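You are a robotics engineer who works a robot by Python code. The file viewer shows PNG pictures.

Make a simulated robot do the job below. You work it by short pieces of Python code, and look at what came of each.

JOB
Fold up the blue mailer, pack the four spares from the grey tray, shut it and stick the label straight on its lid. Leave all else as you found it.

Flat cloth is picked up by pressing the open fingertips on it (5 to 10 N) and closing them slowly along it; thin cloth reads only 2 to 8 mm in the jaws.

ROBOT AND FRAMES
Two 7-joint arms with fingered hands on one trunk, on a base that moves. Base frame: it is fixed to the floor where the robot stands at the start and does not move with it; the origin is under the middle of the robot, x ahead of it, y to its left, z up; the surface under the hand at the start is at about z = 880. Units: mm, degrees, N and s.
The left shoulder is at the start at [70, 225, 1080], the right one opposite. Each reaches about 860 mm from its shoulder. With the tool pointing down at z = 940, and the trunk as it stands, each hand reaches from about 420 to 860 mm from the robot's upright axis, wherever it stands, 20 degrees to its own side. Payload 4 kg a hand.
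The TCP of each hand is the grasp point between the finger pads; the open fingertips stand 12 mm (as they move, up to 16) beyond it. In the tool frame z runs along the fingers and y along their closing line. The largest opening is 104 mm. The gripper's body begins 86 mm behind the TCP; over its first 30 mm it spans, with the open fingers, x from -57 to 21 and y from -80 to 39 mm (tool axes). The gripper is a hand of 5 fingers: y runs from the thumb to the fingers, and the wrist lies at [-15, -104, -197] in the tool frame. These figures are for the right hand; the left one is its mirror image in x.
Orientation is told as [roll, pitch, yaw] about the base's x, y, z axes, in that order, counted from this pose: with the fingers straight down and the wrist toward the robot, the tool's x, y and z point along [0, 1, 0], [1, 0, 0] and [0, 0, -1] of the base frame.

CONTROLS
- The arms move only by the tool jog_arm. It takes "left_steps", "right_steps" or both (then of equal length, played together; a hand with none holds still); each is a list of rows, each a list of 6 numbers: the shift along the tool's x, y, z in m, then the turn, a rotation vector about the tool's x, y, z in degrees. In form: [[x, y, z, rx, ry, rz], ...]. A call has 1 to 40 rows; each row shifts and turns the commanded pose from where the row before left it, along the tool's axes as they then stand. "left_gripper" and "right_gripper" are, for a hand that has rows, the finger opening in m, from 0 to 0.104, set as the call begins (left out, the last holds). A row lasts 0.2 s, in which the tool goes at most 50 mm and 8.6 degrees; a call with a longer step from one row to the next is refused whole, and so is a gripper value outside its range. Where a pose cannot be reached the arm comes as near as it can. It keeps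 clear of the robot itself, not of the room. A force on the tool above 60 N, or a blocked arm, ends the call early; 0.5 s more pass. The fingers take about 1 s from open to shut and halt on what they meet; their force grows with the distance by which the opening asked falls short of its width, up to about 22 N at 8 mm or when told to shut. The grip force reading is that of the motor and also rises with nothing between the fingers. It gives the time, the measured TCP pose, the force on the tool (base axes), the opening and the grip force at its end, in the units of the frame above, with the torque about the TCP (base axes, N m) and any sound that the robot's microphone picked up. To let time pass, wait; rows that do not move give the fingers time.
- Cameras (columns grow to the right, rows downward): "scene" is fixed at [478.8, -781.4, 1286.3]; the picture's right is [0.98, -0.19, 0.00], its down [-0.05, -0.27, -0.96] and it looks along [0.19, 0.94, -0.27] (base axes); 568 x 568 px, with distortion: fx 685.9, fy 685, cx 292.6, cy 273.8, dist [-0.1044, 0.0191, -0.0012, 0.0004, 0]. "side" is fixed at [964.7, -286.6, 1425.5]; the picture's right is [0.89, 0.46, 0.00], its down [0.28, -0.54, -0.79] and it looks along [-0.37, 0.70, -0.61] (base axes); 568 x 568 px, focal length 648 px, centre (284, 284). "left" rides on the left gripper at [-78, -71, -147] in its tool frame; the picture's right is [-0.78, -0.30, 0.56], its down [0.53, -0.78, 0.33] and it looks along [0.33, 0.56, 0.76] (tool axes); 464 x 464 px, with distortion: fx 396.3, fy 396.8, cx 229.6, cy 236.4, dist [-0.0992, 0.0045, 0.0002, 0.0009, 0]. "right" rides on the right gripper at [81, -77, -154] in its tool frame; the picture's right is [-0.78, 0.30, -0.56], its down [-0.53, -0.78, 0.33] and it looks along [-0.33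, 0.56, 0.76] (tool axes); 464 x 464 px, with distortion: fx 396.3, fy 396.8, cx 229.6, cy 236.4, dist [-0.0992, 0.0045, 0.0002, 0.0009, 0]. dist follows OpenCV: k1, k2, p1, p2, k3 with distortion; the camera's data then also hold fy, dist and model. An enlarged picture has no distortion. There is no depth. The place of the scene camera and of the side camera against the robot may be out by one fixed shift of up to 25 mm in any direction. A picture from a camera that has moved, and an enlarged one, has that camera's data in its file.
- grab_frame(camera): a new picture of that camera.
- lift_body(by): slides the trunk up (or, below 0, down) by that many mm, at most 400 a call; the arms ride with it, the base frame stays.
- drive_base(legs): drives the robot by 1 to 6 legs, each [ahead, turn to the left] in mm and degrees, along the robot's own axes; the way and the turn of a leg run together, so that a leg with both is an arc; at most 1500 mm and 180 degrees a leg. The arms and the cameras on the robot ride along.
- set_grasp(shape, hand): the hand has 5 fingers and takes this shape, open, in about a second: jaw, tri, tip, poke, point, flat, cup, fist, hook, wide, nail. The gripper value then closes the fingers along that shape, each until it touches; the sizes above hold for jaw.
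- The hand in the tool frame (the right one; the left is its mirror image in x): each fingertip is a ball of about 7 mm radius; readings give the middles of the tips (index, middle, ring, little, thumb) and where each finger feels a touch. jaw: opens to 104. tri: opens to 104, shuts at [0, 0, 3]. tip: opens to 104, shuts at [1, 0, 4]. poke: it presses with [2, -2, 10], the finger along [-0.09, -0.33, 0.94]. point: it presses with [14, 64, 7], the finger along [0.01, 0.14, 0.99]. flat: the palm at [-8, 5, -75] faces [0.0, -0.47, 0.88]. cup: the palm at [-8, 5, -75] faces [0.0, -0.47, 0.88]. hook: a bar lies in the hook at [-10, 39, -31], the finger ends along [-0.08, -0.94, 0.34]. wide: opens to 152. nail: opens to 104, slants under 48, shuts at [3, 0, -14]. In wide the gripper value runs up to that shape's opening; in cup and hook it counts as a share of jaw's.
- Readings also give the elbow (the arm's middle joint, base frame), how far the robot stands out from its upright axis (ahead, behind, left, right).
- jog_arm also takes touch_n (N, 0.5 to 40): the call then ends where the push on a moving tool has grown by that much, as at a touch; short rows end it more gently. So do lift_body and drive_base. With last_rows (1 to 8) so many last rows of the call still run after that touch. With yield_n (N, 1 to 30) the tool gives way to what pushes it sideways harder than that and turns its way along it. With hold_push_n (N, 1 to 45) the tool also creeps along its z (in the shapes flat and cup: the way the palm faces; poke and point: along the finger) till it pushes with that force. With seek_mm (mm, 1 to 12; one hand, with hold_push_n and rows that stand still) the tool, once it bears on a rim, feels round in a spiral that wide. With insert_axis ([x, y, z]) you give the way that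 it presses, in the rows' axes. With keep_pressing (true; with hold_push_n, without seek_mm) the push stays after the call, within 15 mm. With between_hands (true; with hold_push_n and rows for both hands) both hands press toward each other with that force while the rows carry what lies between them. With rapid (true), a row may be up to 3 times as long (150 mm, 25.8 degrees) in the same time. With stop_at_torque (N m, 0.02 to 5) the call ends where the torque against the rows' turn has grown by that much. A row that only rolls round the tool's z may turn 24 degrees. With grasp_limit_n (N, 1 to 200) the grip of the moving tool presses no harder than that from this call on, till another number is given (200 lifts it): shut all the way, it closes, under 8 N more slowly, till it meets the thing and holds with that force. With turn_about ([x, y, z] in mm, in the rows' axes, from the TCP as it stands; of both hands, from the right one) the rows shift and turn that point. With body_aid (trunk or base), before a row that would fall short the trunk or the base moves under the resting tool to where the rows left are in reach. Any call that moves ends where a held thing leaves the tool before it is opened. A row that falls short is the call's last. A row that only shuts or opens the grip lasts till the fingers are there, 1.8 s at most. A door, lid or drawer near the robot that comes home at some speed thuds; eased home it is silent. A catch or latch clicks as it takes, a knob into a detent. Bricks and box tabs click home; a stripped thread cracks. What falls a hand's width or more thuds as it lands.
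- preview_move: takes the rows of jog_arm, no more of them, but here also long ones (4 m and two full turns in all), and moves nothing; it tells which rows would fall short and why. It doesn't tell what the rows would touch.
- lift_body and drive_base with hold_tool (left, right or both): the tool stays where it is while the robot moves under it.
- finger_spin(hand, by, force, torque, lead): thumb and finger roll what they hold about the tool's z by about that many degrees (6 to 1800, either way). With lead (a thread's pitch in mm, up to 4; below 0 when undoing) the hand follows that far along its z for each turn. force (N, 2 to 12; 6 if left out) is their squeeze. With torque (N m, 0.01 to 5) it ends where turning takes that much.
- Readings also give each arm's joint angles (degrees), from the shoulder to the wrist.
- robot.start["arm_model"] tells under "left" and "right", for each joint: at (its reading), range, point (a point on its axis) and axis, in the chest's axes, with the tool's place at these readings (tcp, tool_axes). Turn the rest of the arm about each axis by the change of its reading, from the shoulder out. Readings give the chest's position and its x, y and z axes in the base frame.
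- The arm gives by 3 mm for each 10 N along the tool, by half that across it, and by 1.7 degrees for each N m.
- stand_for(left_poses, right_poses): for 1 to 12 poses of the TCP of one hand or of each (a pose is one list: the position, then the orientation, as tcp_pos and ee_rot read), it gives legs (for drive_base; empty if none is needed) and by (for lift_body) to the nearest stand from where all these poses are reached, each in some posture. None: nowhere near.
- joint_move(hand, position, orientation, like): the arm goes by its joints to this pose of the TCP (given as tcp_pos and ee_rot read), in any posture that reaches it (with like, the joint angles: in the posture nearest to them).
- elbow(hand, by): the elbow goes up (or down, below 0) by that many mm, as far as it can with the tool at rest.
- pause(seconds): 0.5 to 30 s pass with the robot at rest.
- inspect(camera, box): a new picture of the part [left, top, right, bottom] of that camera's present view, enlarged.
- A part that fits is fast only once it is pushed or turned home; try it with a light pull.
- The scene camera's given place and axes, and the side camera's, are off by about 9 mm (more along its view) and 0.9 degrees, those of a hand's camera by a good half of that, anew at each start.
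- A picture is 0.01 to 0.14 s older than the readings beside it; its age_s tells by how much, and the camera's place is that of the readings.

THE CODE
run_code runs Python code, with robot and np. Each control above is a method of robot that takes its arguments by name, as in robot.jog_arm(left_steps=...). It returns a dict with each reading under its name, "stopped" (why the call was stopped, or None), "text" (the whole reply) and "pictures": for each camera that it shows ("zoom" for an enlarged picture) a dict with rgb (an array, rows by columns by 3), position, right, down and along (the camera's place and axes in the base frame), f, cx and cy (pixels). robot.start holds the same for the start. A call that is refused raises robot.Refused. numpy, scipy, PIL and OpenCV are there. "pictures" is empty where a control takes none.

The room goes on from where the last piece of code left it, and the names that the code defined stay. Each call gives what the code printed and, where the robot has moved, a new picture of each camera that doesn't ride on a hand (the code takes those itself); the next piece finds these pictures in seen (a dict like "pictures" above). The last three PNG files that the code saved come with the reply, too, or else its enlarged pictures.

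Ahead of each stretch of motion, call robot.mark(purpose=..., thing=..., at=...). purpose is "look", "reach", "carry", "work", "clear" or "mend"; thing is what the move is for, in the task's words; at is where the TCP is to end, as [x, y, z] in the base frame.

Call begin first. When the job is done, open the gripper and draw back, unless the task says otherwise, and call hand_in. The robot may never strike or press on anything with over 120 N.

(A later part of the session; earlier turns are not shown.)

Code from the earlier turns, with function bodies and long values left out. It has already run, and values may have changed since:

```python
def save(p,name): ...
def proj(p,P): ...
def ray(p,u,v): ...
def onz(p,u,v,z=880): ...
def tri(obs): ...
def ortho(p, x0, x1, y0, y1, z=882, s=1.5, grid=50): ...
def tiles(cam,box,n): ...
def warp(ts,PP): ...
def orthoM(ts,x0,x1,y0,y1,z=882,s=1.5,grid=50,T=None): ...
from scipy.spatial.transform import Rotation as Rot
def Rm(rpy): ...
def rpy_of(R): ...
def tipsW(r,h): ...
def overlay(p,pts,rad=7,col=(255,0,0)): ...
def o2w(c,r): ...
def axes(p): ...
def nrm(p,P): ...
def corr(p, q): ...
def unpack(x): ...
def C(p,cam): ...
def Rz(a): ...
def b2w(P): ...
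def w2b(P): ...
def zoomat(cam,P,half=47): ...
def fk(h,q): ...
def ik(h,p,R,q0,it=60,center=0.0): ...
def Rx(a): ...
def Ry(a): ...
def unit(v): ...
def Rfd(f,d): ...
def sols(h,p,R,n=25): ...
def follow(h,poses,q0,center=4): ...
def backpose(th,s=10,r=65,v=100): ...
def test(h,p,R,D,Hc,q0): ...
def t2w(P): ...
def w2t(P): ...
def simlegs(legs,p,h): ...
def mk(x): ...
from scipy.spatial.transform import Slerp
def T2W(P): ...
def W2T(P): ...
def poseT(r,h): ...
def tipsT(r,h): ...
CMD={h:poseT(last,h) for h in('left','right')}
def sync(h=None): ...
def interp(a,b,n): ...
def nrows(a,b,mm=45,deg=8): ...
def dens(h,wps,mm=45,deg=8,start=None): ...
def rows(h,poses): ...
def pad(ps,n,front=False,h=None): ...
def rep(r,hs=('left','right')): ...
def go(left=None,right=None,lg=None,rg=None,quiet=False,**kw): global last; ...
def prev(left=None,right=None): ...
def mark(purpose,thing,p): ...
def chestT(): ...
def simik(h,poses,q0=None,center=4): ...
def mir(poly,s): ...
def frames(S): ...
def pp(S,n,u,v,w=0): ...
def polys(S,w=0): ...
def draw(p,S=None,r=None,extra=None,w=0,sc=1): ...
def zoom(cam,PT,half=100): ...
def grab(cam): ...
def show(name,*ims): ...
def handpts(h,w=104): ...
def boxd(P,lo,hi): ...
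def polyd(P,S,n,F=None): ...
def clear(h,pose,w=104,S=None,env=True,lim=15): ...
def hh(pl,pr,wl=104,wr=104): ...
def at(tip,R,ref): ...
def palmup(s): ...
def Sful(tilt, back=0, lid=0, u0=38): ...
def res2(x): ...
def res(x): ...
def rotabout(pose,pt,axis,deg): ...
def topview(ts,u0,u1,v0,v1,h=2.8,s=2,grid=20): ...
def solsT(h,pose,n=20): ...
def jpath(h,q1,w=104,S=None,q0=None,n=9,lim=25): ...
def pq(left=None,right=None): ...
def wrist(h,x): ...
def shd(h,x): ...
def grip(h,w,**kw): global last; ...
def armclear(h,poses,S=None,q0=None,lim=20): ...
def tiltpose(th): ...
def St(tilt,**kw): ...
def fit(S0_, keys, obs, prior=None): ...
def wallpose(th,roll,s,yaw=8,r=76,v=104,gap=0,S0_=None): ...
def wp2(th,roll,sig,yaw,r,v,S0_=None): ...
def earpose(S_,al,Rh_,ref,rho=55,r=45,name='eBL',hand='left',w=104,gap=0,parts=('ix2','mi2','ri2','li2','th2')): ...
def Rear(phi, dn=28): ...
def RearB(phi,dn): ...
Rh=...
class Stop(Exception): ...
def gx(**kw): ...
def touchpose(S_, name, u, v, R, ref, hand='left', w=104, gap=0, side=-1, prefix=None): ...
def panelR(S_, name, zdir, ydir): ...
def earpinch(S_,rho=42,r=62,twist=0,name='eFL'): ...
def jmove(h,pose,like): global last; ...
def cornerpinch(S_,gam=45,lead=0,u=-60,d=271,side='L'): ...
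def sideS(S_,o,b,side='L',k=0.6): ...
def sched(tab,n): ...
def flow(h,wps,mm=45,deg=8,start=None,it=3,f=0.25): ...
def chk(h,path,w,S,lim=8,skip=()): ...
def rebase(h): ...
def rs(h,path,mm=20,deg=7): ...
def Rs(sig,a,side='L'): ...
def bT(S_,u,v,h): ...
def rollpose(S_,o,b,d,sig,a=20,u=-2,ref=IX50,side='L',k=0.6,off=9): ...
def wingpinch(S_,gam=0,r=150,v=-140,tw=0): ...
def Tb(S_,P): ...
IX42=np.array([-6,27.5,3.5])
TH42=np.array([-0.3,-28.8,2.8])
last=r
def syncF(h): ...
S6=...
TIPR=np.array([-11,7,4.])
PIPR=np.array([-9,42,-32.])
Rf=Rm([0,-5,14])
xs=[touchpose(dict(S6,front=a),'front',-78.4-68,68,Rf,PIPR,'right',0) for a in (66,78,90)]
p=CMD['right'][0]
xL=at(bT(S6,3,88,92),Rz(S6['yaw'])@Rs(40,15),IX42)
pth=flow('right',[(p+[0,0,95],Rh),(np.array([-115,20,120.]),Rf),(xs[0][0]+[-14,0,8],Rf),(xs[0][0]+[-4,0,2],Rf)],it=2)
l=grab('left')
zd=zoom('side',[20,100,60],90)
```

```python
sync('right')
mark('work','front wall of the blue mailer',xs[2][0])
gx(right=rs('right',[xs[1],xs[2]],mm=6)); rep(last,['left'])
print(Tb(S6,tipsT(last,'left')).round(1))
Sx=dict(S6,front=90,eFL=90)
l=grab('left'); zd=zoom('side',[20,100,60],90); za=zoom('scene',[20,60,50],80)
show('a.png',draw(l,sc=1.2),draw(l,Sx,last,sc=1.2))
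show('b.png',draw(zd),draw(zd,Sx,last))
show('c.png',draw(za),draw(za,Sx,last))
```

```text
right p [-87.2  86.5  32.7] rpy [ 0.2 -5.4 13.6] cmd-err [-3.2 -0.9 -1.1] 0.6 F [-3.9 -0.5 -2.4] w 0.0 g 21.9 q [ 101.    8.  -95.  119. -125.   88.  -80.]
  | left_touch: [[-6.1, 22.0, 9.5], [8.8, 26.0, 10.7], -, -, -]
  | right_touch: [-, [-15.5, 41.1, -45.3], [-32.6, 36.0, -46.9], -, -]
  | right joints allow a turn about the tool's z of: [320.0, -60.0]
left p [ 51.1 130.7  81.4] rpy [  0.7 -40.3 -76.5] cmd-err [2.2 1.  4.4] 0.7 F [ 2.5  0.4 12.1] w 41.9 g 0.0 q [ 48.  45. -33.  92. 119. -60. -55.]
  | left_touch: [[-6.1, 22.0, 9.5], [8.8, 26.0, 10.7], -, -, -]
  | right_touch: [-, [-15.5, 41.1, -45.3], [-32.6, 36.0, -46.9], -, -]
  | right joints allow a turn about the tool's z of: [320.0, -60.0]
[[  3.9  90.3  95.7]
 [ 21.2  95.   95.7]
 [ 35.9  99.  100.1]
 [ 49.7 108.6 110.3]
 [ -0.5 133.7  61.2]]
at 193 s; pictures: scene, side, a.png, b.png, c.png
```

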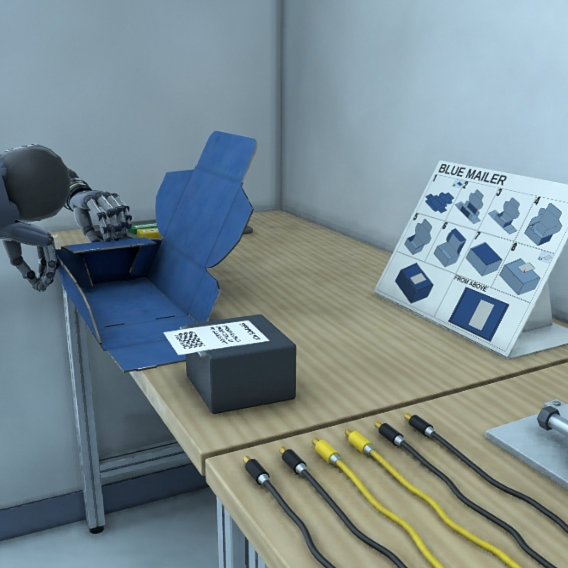

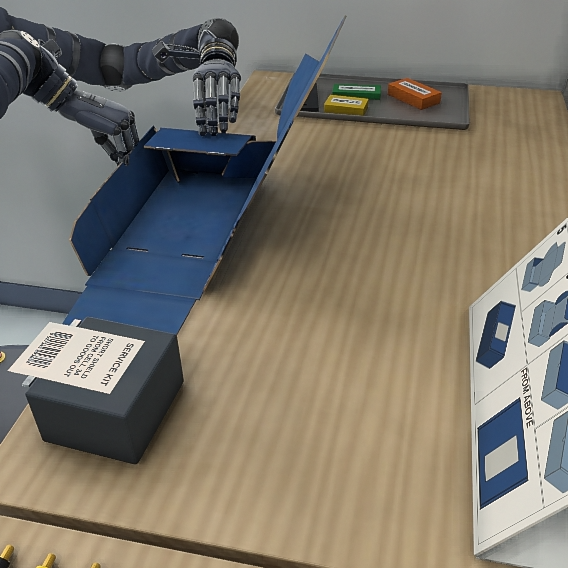

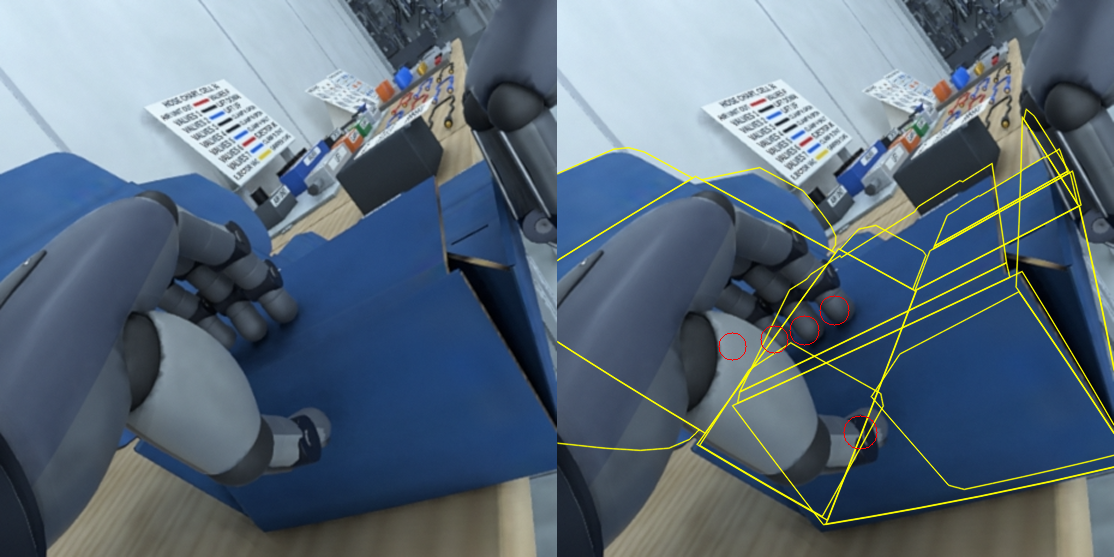

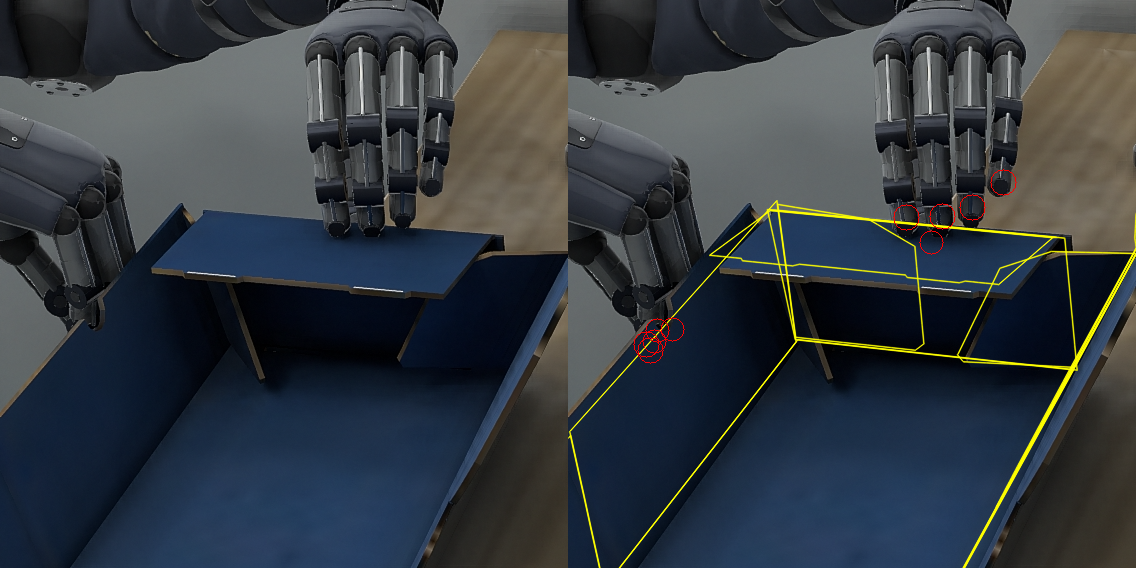

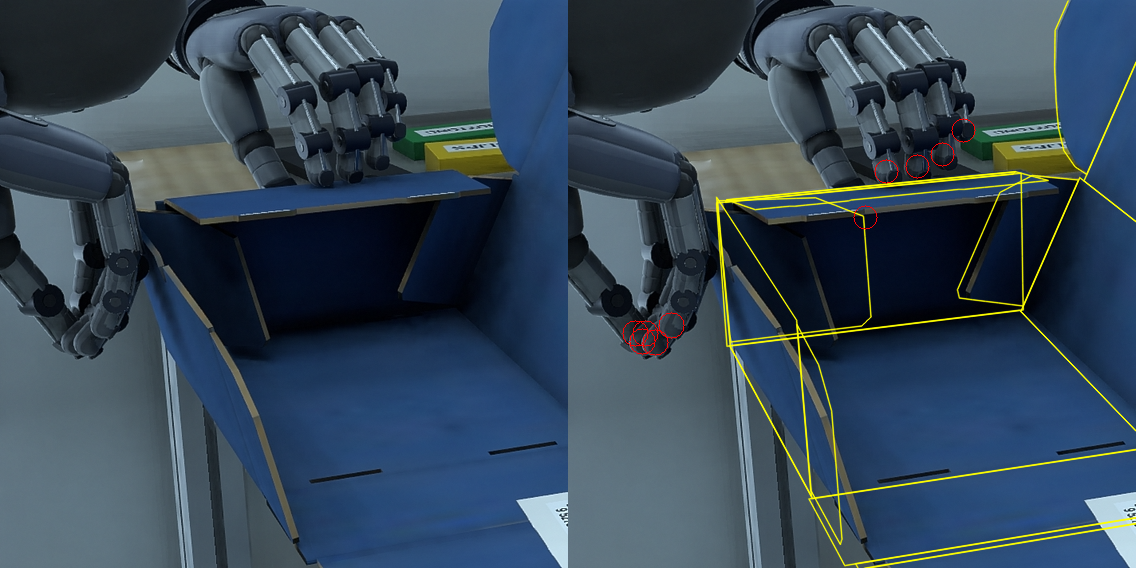

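```python
obs=[(l,'inL',-72.5,292.2,436/1.2,180/1.2),(l,'outL',-79.9,204.5,460/1.2,271/1.2),(zd,'inL',72.5,292.2,443,297),(zd,'inL',-72.5,292.2,153,271),(zd,'outL',79.9,204.5,501,236),(zd,'inL',-75.5,210.9,204,213),
(zd,'eBL',85.9,193.3,400,360),(zd,'eFL',-85.9,193.3,262,379),(za,'base',-41.6,-116,346,476),(za,'base',41.6,-116,523,447),(l,'outL',79.9,121.9,265/1.2,530/1.2),(l,'wR',281.3,-184.4,195/1.2,174/1.2),(za,'eFR',-142.6,-193.3,255,415),(za,'eFL',-85.9,193.3,267,335),(za,'eBL',85.9,193.3,401,290),(zd,'front',-160.9,119.4,181,205)]
S7=fit(dict(S6,front=77,eFL=140),['u','v','yaw','front','back','eBL','eFL','outL','rimL','inL'],obs,prior={'rimL':0.05,'inL':0.05})
show('a.png',draw(l,S7,last,sc=1.2),draw(zd,S7,last),draw(za,S7,last))
print(Tb(S7,tipsT(last,'left')).round(1))
for n,c in (('eBL',[(142.6,193.3),(155.45,169.15)]),('eFL',[(-142.6,193.3),(-155.45,169.15)]),('inL',[(75.5,210.9),(72.5,292.2)]),('outL',[(79.9,204.5)])):
    print(n,[Tb(S7,pp(S7,n,*x)).round(1) for x in c])
```

```text
{'u': 48.3, 'v': 18.4, 'yaw': 0.1, 'front': 77.1, 'back': 63.3, 'eBL': 134.9, 'eFL': 143.2, 'outL': 98.1, 'rimL': 58.6, 'inL': 18.5} res 1.4
[[  1.3  89.5  95.7]
 [ 18.7  93.6  95.7]
 [ 33.5  97.3 100.1]
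 [ 47.7 106.5 110.3]
 [ -1.8 133.   61.2]]
eBL [array([60.2, 66.9, 82.7]), array([81.3, 83.9, 86.5])]
eFL [array([-49.5,  59.8,  73.8]), array([-66.5,  79.2,  83.1])]
inL [array([ 75.5, 104.3,  85.7]), array([72.5, 23.3, 92.5])]
outL [array([ 79.9, 110.2,  83.2])]
at 193 s; pictures: a.png
```

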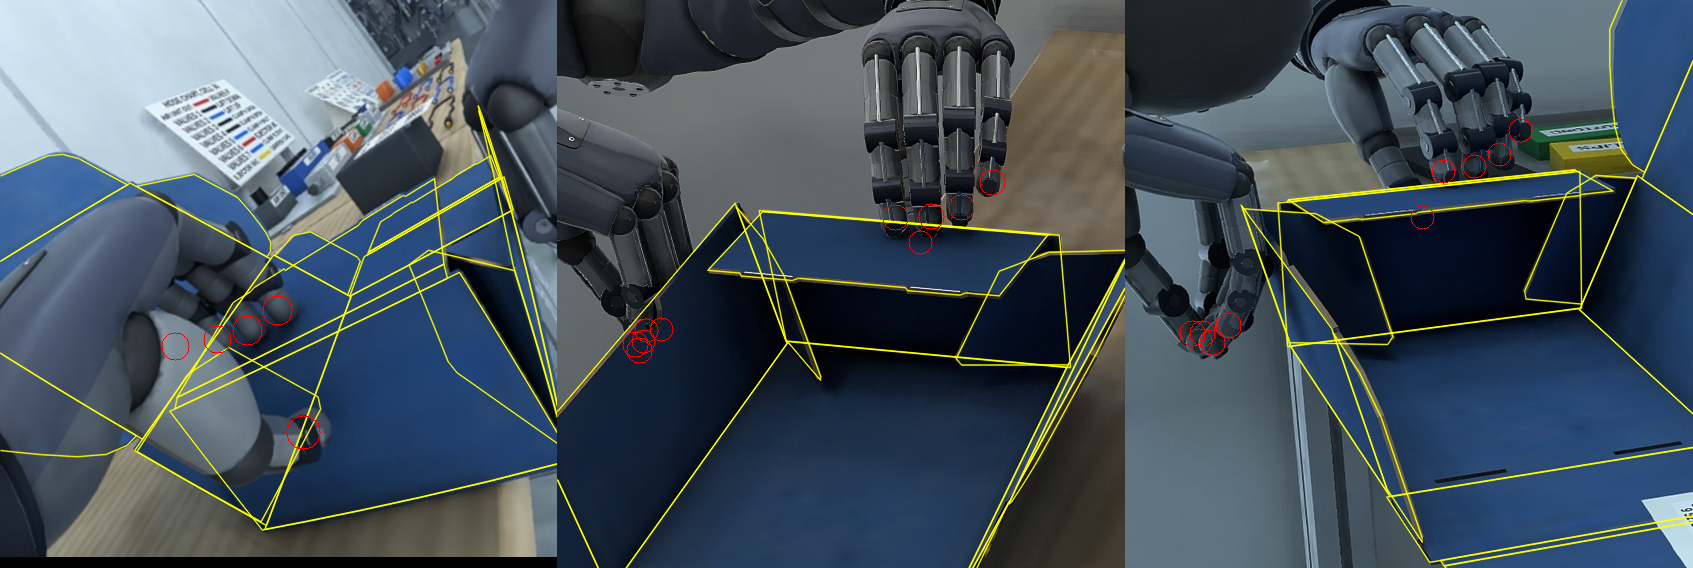

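```python
pl,Rl=CMD['left']; pr,Rr=CMD['right']
mark('mend','left side wall of the blue mailer',pl+[2,18,0])
gx(left=interp(CMD['left'],(pl+[2,18,0.5],Rl),6),right=[(pr+[-4.5,0,0],Rr)])
print(Tb(S7,tipsT(last,'left')).round(1))
Sx=dict(S7,outL=88,rimL=68)
l=grab('left'); zd=zoom('side',[20,100,60],90); za=zoom('scene',[20,60,50],80)
show('a.png',draw(l,sc=1.2),draw(l,Sx,last,sc=1.2))
show('b.png',draw(zd),draw(zd,Sx,last))
show('c.png',draw(za),draw(za,Sx,last))
```

```text
left p [ 51.2 145.7  81.5] rpy [  0.8 -40.4 -76.9] cmd-err [ 0.4 -2.   4. ] 0.7 F [-0.1 -1.8 11.8] w 44.6 g 0.0 q [ 48.  46. -32.  91. 121. -62. -56.]
right p [-90.5  86.9  34.3] rpy [ 0.2 -5.2 13.7] cmd-err [-2.  -0.4  0.5] 0.4 F [-0.6 -0.2 -0.3] w 0.0 g 21.6 q [ 101.    8.  -95.  119. -124.   88.  -80.]
  | left_touch: [[-8.9, 28.9, 10.8], [6.9, 28.4, 12.5], -, -, -]
  | left joints allow a turn about the tool's z of: [130.0, -200.0]
  | right joints allow a turn about the tool's z of: [320.0, -60.0]
[[  2.2 101.9  96.7]
 [ 19.7 104.8  97.9]
 [ 33.6 112.2 100.3]
 [ 47.8 121.3 110.4]
 [ -1.4 148.   61.3]]
at 194 s; pictures: scene, side, a.png, b.png, c.png
```

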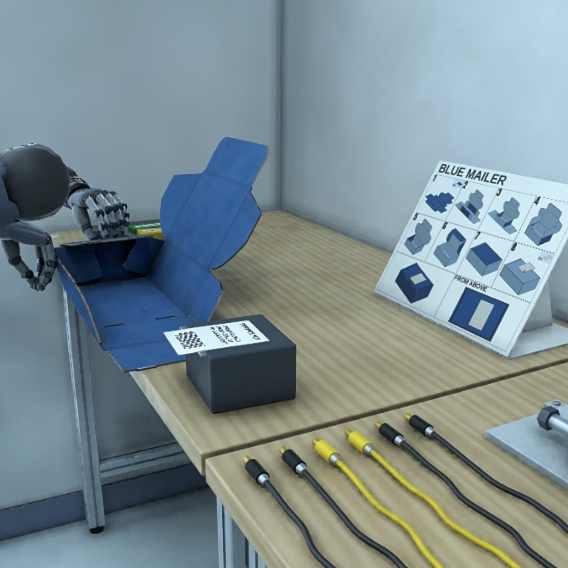

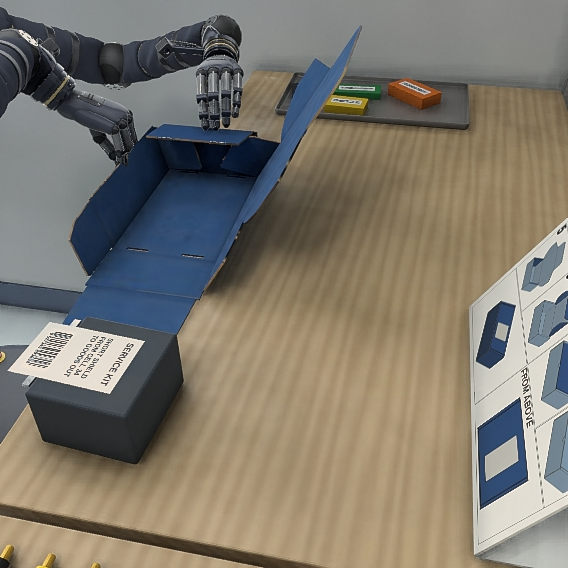

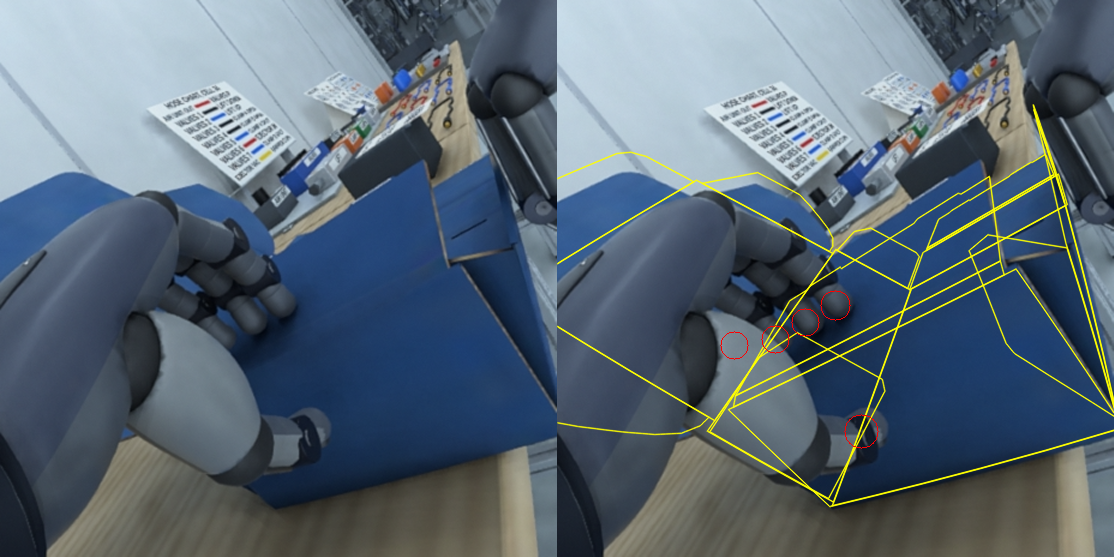

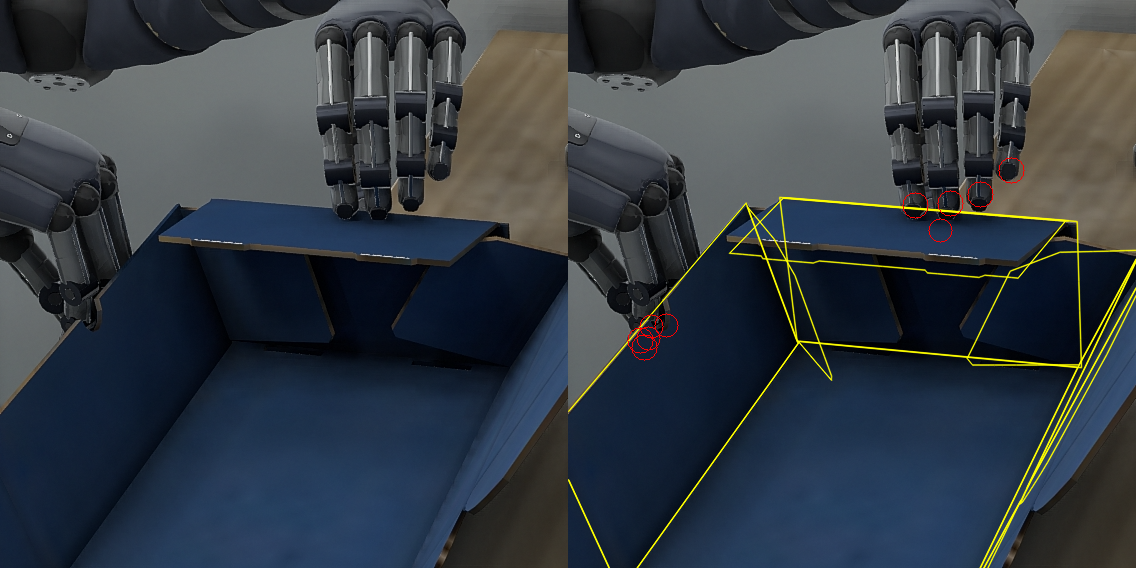

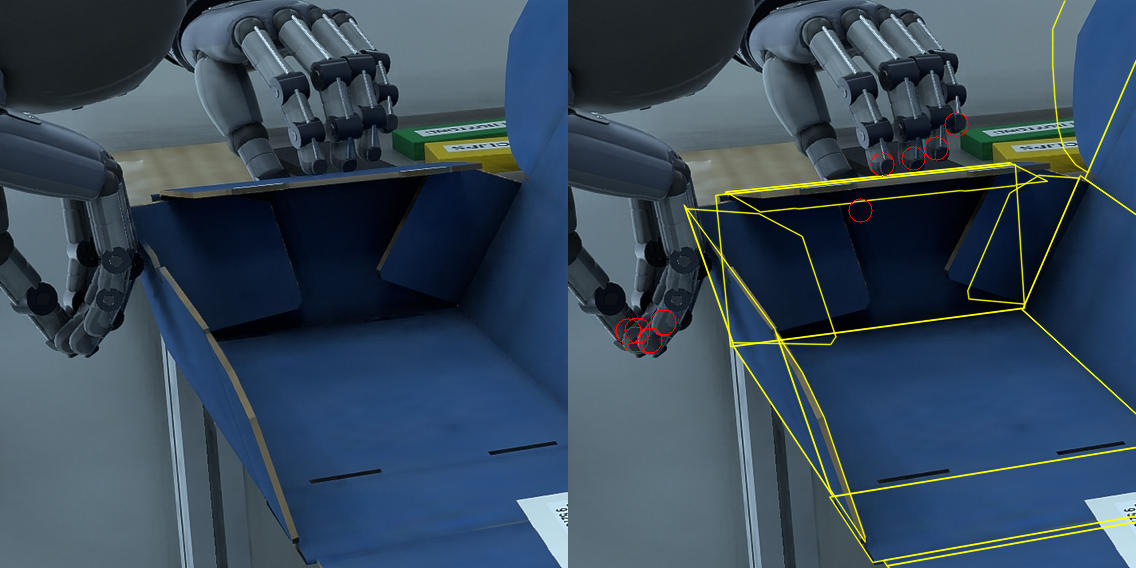

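```python
pr,Rr=CMD['right']
mark('work','front wall of the blue mailer',pr+[21,0,2])
gx(right=interp(CMD['right'],(pr+[21,0,2],Rr),4)); rep(last,['left'])
Sx=dict(S7,outL=89,rimL=62,front=90,eFL=90,back=56,eBL=113)
l=grab('left'); zd=zoom('side',[20,100,60],90); za=zoom('scene',[20,60,50],80)
show('a.png',draw(l,sc=1.2),draw(l,Sx,last,sc=1.2))
show('b.png',draw(zd),draw(zd,Sx,last))
show('c.png',draw(za),draw(za,Sx,last))
```

```text
right p [-70.   84.3  35.6] rpy [ 0.1 -5.3 13.7] cmd-err [-2.5 -3.  -0.2] 0.5 F [-2.4  1.   0. ] w 0.0 g 22.0 q [ 101.    9.  -95.  116. -124.   86.  -83.]
  | left_touch: [[-9.0, 28.7, 12.3], [7.1, 26.3, 11.2], -, -, -]
  | right_touch: [-, [-15.8, 39.7, -29.3], [-32.3, 36.6, -34.5], -, -]
  | right joints allow a turn about the tool's z of: [320.0, -60.0]
left p [ 51.5 147.4  83.2] rpy [  0.8 -40.5 -76.9] cmd-err [ 0.7 -0.3  5.7] 0.8 F [-0.3 -1.4 13.4] w 42.3 g 0.2 q [ 48.  46. -32.  91. 121. -62. -56.]
  | left_touch: [[-9.0, 28.7, 12.3], [7.1, 26.3, 11.2], -, -, -]
  | right_touch: [-, [-15.8, 39.7, -29.3], [-32.3, 36.6, -34.5], -, -]
  | right joints allow a turn about the tool's z of: [320.0, -60.0]
at 196 s; pictures: scene, side, a.png, b.png, c.png
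```

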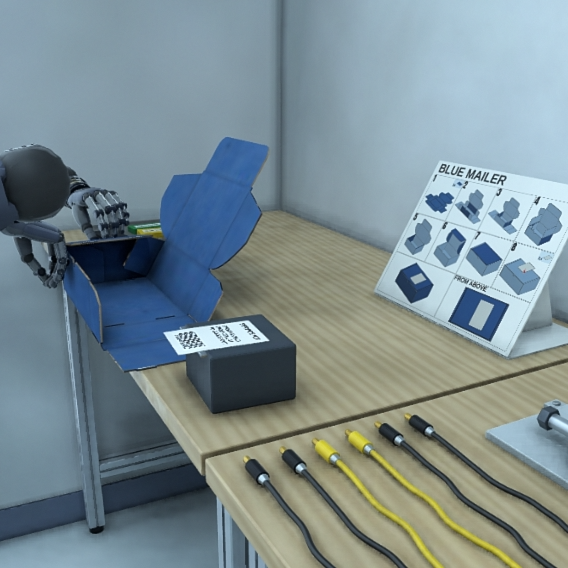

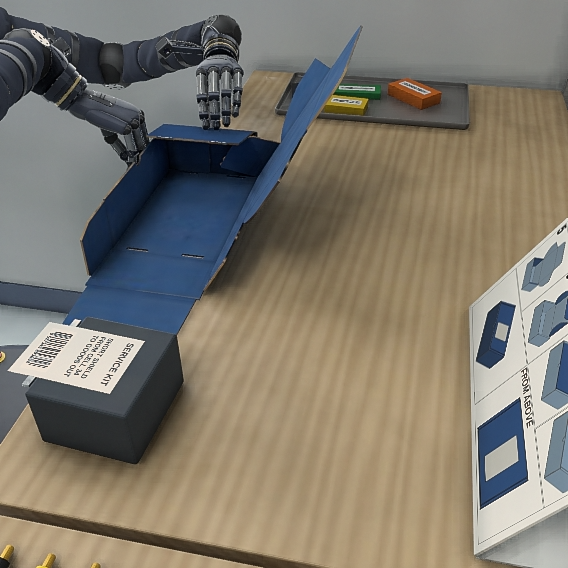

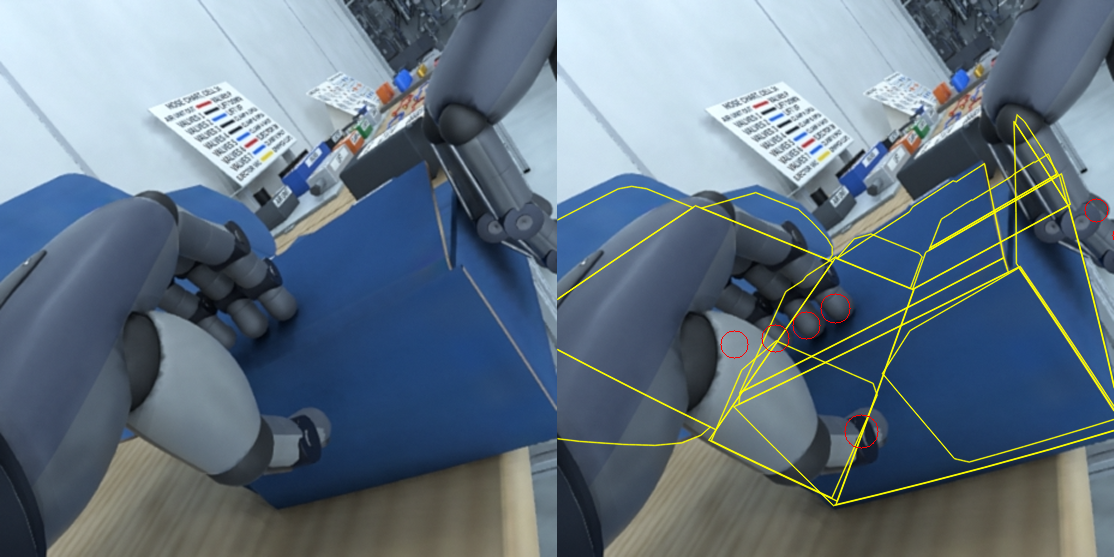

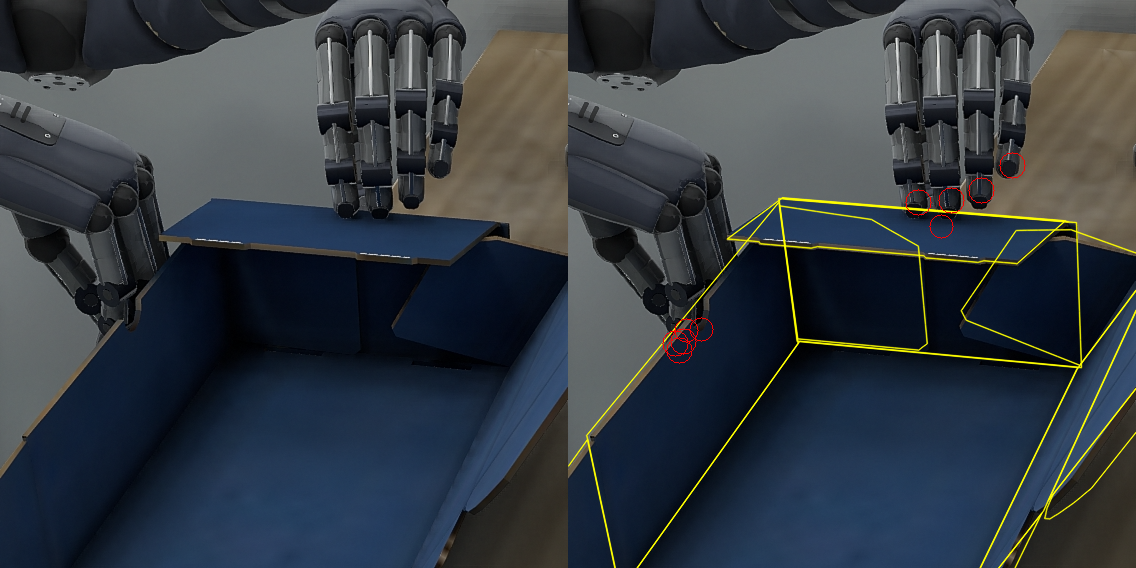

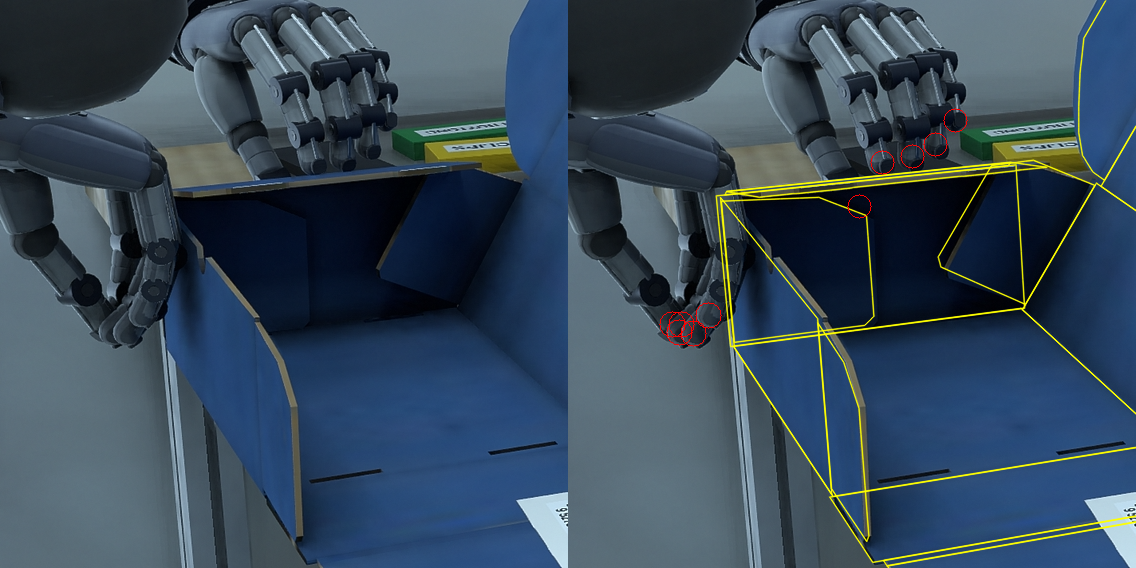

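```python
S7=dict(S7,outL=89,rimL=62,front=85,eFL=90,back=57.5,eBL=118)
zs=zoom('scene',[200,-60,150],100)
x0=wingpinch(dict(S7,back=57.5),35,r=160,v=-150); pre=(x0[0]-x0[1][:,2]*55,x0[1])
pr,Rr=CMD['right']
mid=Slerp([0,1],Rot.from_matrix([Rr,x0[1]]))
pth=flow('right',[(pr+[-35,-15,15],Rr),(np.array([-85,-90,150.]),mid(0.3).as_matrix()),(np.array([40,-220,190.]),mid(0.75).as_matrix()),pre],it=2)
chk('right',pth,45,S7,lim=15); simik('right',pth); print(len(pth),[shd('right',x) for x in pth],pq(right=pth),armclear('right',pth,S7))
arc=[wingpinch(dict(S7,back=a),35,r=160,v=-150) for a in np.linspace(57.5,92,6)]
print(clear('right',x0,45,S7,lim=14),clear('right',arc[-1],3,dict(S7,back=92),lim=20)); print(pq(right=pth+arc))
print(clear('left',poseT(last,'left'),42,dict(S7,back=90),lim=20),clear('left',poseT(last,'left'),42,dict(S7,back=88,lid=8),lim=20))
show('a.png',draw(zs,S7),draw(zoom('side',[200,-60,150],150),S7))
```

```text
right 0 [-95.  62.  56.] {'front': (2, 'mi1'), 'inL': (12, 'mi0')}
   right 1 [-96.  25.  80.] {'front': (10, 'ri1')}
   right 11 [ 186. -186.  169.] {'wR': (9, 'ix2')}
right ik maxerr 18.0 min margin 0 end q [  99.   11.  -77.    2.  -61.   88. -154.] min elbow h 242
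13 [342, 320, 309, 311, 328, 357, 396, 442, 490, 536, 578, 618, 658] right hand would fall short: row 13 (row 13: the arm is stretched; short by 17.0 mm and 1.0 degrees; no clear posture reaches the last pose from here; it does with the base 100.0 mm ahead and 0.0 to the left; it does with the tool {}
{} {'wR': (0, 'ix2')}
right hand would fall short: row 13 (row 13: the arm is stretched; short by 17.0 mm and 1.0 degrees; another posture of the arm reaches the last pose; with body_aid the robot looks for a place from which the rows are in reach)
{'eBL': (18, 'mi2'), 'outL': (12, 'ri2'), 'rimL': (6, 'mi2'), 'inL': (0, 'ix2'), 'wL': (0, 'li0')} {'eBL': (19, 'ri2'), 'outL': (12, 'ri2'), 'rimL': (6, 'mi2'), 'inL': (0, 'ix2'), 'wL': (-5, 'li0')}
at 196 s; pictures: scene, side, a.png
```

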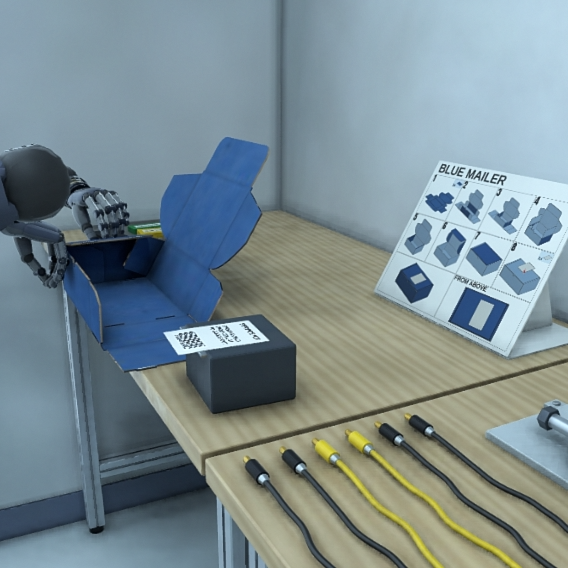

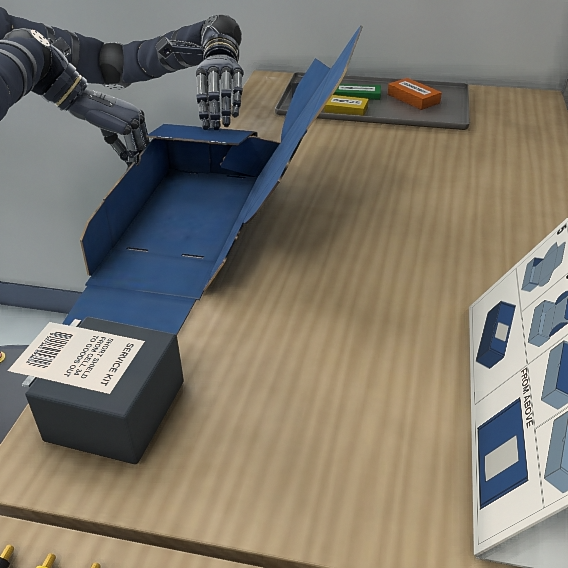

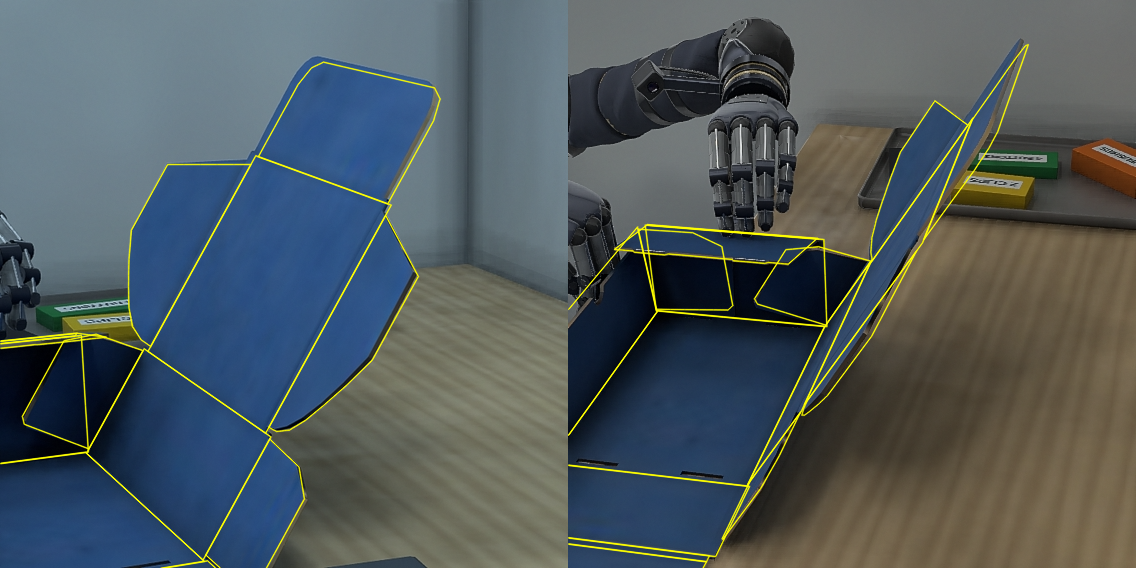

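```python
S7['back']=58.3
def wp(S_,gam,r,v,tw,fx):
    x=wingpinch(S_,gam,r,v,tw); return (x[0],x[1]@Rx(fx))
for gam,tw,fx in ((15,0,0),(15,0,-12),(20,-10,-12),(20,10,-12),(25,0,-18),(10,0,-8)):
    x0=wp(S7,gam,150,-145,tw,fx); pre=(x0[0]+[0,-50,5],x0[1]); x1=wp(dict(S7,back=90),gam,150,-145,tw,fx)
    mid=Slerp([0,1],Rot.from_matrix([Rr,x0[1]]))
    pth=flow('right',[(pr+[-50,-5,5],Rr),(np.array([-110,-60,130.]),mid(0.25).as_matrix()),(np.array([60,-240,170.]),mid(0.8).as_matrix()),pre],it=2)
    print(gam,tw,fx,x0[1][:,2].round(2),[shd('right',x) for x in (pre,x0,x1)],clear('right',x0,45,S7,lim=14),clear('right',x1,3,dict(S7,back=90),lim=25))
    arc=[wp(dict(S7,back=a),gam,150,-145,tw,fx) for a in np.linspace(58.3,90,6)]
    chk('right',pth[1:],45,S7,lim=12); simik('right',pth+arc); print(len(pth),min(shd('right',x) for x in pth),pq(right=pth+arc),armclear('right',pth+arc,S7))
```

```text
15 0 0 [-0.1  1.  -0.2] [597, 587, 475] {} {'lid': (21, 'ix2'), 'wR': (0, 'ix2')}
right ik maxerr 0.0 min margin 10 end q [  66.   52.  -58.   92.  -68.   31. -135.] min elbow h 123
14 286 every row is in reach {}
15 0 -12 [ 0.   0.9 -0.3] [557, 548, 433] {'wR': (10, 'ix0')} {'lid': (22, 'th2'), 'wR': (0, 'th2')}
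right ik maxerr 0.0 min margin 8 end q [  79.   58.  -79.  102. -112.   13.  -85.] min elbow h 169
14 280 every row is in reach {}
20 -10 -12 [ 0.   0.9 -0.4] [557, 548, 439] {'wR': (6, 'ix0')} {'lid': (22, 'ix2'), 'wR': (-1, 'ix2')}
right ik maxerr 0.0 min margin 8 end q [  76.   57.  -77.  101. -101.    8. -108.] min elbow h 161
14 277 every row is in reach {}
20 10 -12 [-0.   0.9 -0.4] [576, 568, 431] {'wR': (11, 'ix0')} {'lid': (21, 'th2'), 'wR': (-4, 'ri2')}
right ik maxerr 0.0 min margin 10 end q [  87.   57.  -83.  103. -108.   26.  -80.] min elbow h 195
14 288 every row is in reach {}
25 0 -18 [ 0.1  0.9 -0.5] [552, 545, 413] {'wR': (3, 'ix0')} {'lid': (21, 'th2'), 'wR': (-1, 'th2')}
right ik maxerr 0.0 min margin 9 end q [  80.   57.  -77.  107. -133.   26.  -70.] min elbow h 174
14 281 every row is in reach {}
10 0 -8 [ 0.   1.  -0.2] [562, 552, 448] {'wR': (13, 'ix0')} {'lid': (22, 'th2'), 'wR': (0, 'ix2')}
right ik maxerr 0.0 min margin 8 end q [  71.   56.  -71.   99.  -79.   13. -118.] min elbow h 145
14 280 every row is in reach {}
at 196 s; pictures: scene, side
```

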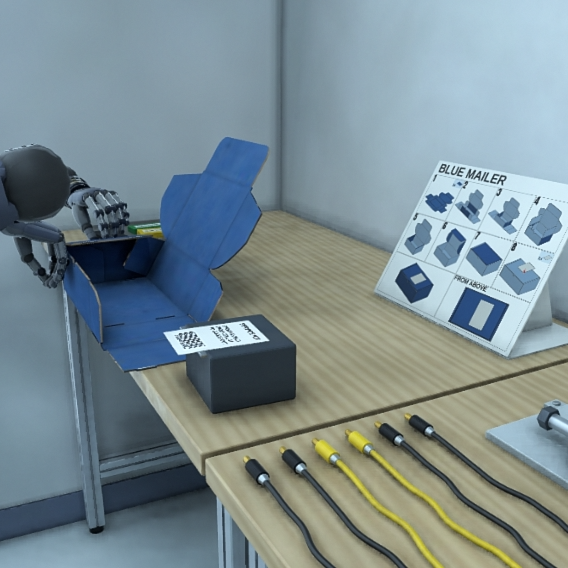

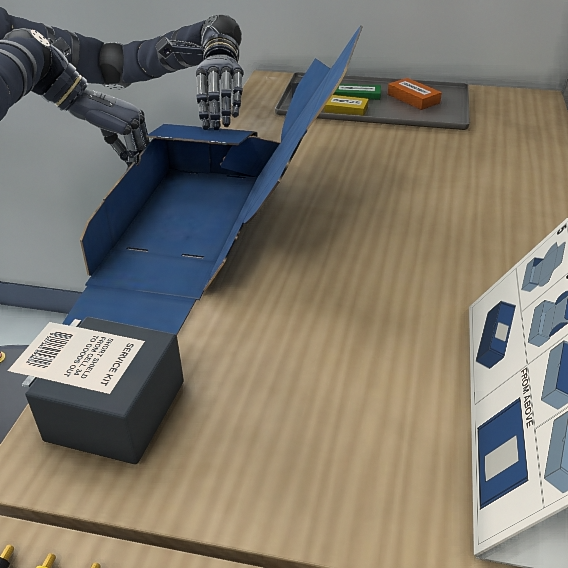

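```python
sync('right'); pr,Rr=CMD['right']
WP=lambda S_: wp(S_,16,150,-145,0,0)
x0=WP(S7); pre=(x0[0]+[0,-55,5],x0[1])
mid=Slerp([0,1],Rot.from_matrix([Rr,x0[1]]))
pth=flow('right',[(pr+[-50,-5,5],Rr),(np.array([-110,-60,135.]),mid(0.25).as_matrix()),(np.array([60,-245,170.]),mid(0.8).as_matrix()),(pre[0]+[0,-10,0],pre[1]),x0],it=2,mm=40)
chk('right',pth,45,S7,lim=9); print(pq(right=pth))
mark('reach','right wing of the lid',x0[0])
gx(right=pth[:2]); gx(right=pth[2:],rg=45); rep(last,['left'])
r_=grab('right'); l=grab('left'); zd=zoom('side',[60,40,80],150)
show('a.png',draw(r_,S7,last,sc=1.2),draw(zd,S7,last))
show('b.png',draw(l,sc=1.2),draw(l,S7,last,sc=1.2))
```

```text
right 0 [-105.   76.   42.] {'front': (9, 'mi0')}
every row is in reach
right p [-114.2   48.8   63.4] rpy [ 4.4 -3.5 12.1] cmd-err [1.1 1.5 1.2] 0.6 F [ 0.8  0.4 -0.3] w 0.0 g 22.4 q [ 102.   16.  -90.  128. -119.   89.  -78.]
  | left_touch: [[-9.8, 28.3, 12.2], [6.7, 26.4, 11.8], -, -, -]
  | right joints allow a turn about the tool's z of: [340.0, -70.0]
right p [ 207.8 -125.2  127.1] rpy [74.  32.2  0.2] cmd-err [ 2.3  1.  -1.9] 0.5 F [ 0.1 -0.3  0.8] w 43.7 g 0.1 q [  82.   33.  -68.   52.  -60.   60. -126.]
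  | left_touch: [[-8.5, 29.1, 12.3], [6.7, 27.2, 10.2], -, -, -]
  | right joints allow a turn about the tool's z of: [40.0, -40.0]
left p [ 51.5 146.   82.9] rpy [  0.8 -40.3 -76.9] cmd-err [ 0.7 -1.7  5.4] 0.7 F [ 0.6  0.7 12.4] w 43.2 g 0.1 q [ 47.  46. -32.  91. 121. -62. -57.]
  | left_touch: [[-8.5, 29.1, 12.3], [6.7, 27.2, 10.2], -, -, -]
  | right joints allow a turn about the tool's z of: [40.0, -40.0]
at 201 s; pictures: scene, side, a.png, b.png
```

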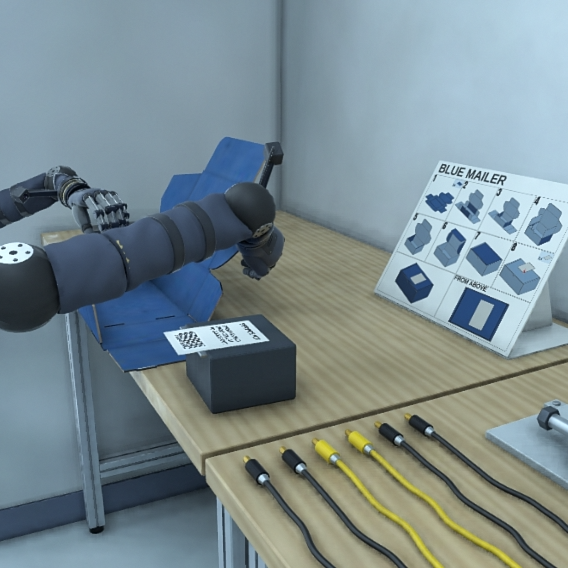

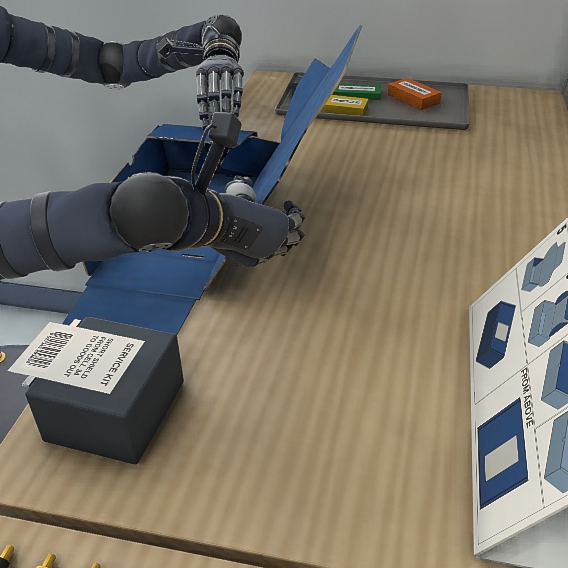

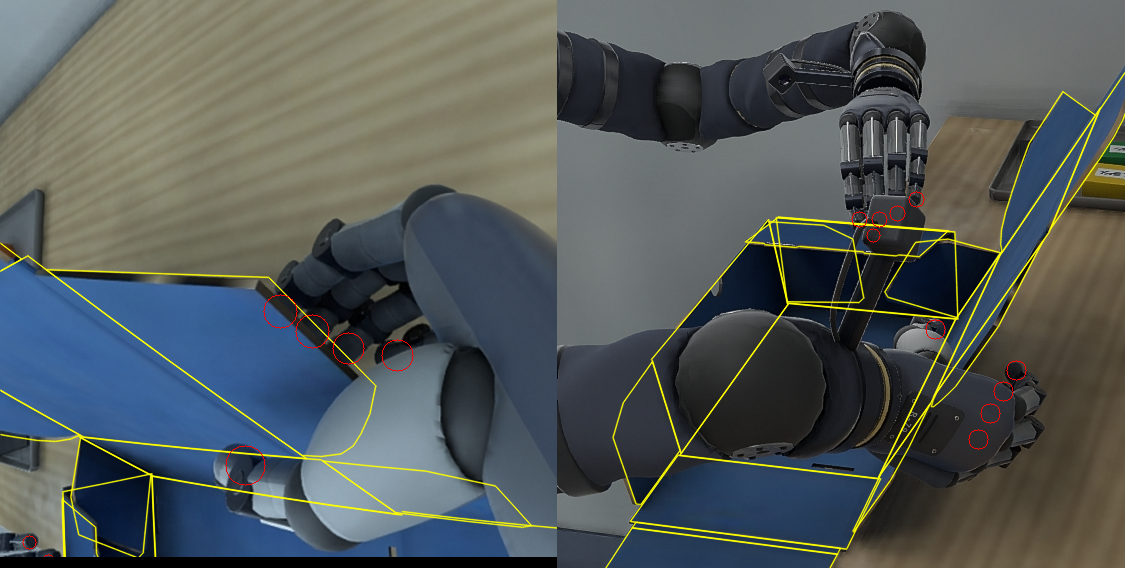

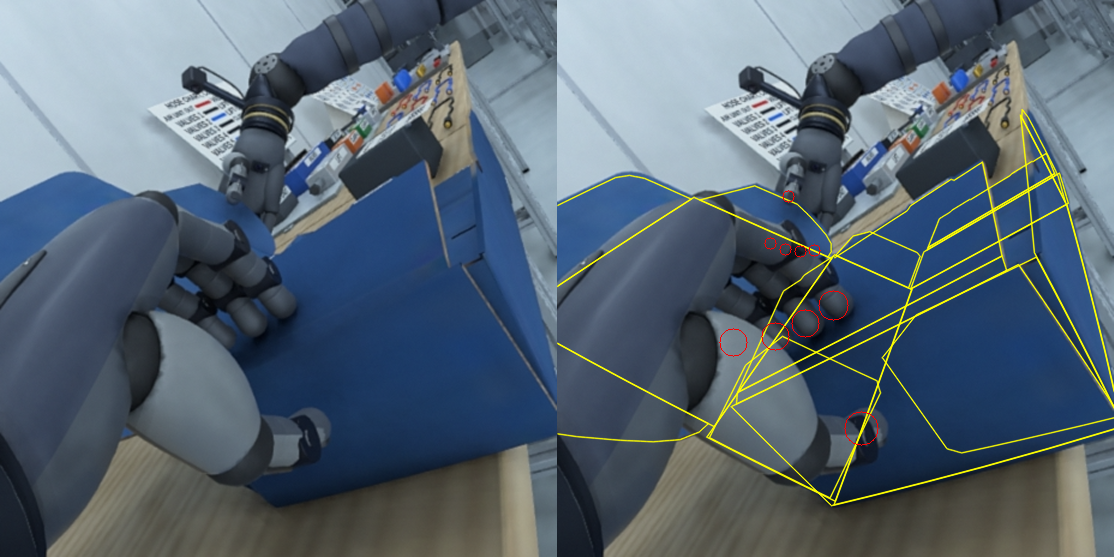

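```python
r=grip('right',0)
assert r['right_gripper_width']<8
sync('right'); xg=CMD['right']
hp=pp(S7,'base',77.97,0,0); axv=Rz(S7['yaw'])@np.array([0,-1.,0])
arc=[]
for t in np.linspace(0,1,9)[1:]:
    x=rotabout(xg,hp,axv,29.5*t); arc.append((x[0]+[0,0,-1.5*t*t],x[1]))
mark('work','back wall of the blue mailer',arc[-1][0])
gx(right=arc); rep(last,['left'])
Sx=dict(S7,back=87,eBL=90,front=84)
r_=grab('right'); l=grab('left'); zd=zoom('side',[60,90,60],90)
show('a.png',draw(r_,sc=1.2),draw(r_,Sx,last,sc=1.2))
show('b.png',draw(l,sc=1.2),draw(l,Sx,last,sc=1.2))
show('c.png',draw(zd),draw(zd,Sx,last))
```

```text
right p [ 207.6 -125.4  126.7] rpy [73.8 32.1  0.1] cmd-err [ 2.2  0.7 -2.3] 0.4 F [0.  0.1 0. ] w 0.0 g 21.8 q [  82.   33.  -68.   52.  -60.   60. -126.]
  | left_touch: [[-9.2, 28.2, 12.1], [7.1, 26.9, 10.9], -, -, -]
  | right_touch: [[4.2, 1.1, 3.6], [-9.4, -0.7, 2.7], [-27.2, -1.1, 1.4], -, [-0.4, -2.0, 3.3]]
  | right joints allow a turn about the tool's z of: [40.0, -40.0]
right p [ 136.3 -126.2  150. ] rpy [74.2  2.7  0.3] cmd-err [ 0.9 -0.6  1.2] 0.4 F [0.5 0.4 1. ] w 0.0 g 22.2 q [  71.   51.  -64.   89.  -65.   31. -136.]
  | left_touch: [-, [14.4, 25.6, 10.6], -, -, -]
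  | right_touch: [[7.0, 2.6, 3.7], [-10.8, 0.6, 3.3], [-28.0, -1.6, -0.1], -, [0.2, -1.1, 1.0]]
  | right joints allow a turn about the tool's z of: [120.0, -20.0]
left p [ 51.5 144.9  78.4] rpy [  0.6 -39.8 -76.9] cmd-err [ 0.7 -2.8  0.9] 0.5 F [-0.3 -1.7  5.4] w 42.1 g 0.0 q [ 47.  46. -32.  91. 121. -62. -56.]
  | left_touch: [-, [14.4, 25.6, 10.6], -, -, -]
  | right_touch: [[7.0, 2.6, 3.7], [-10.8, 0.6, 3.3], [-28.0, -1.6, -0.1], -, [0.2, -1.1, 1.0]]
  | right joints allow a turn about the tool's z of: [120.0, -20.0]
at 206 s; pictures: scene, side, a.png, b.png, c.png
```

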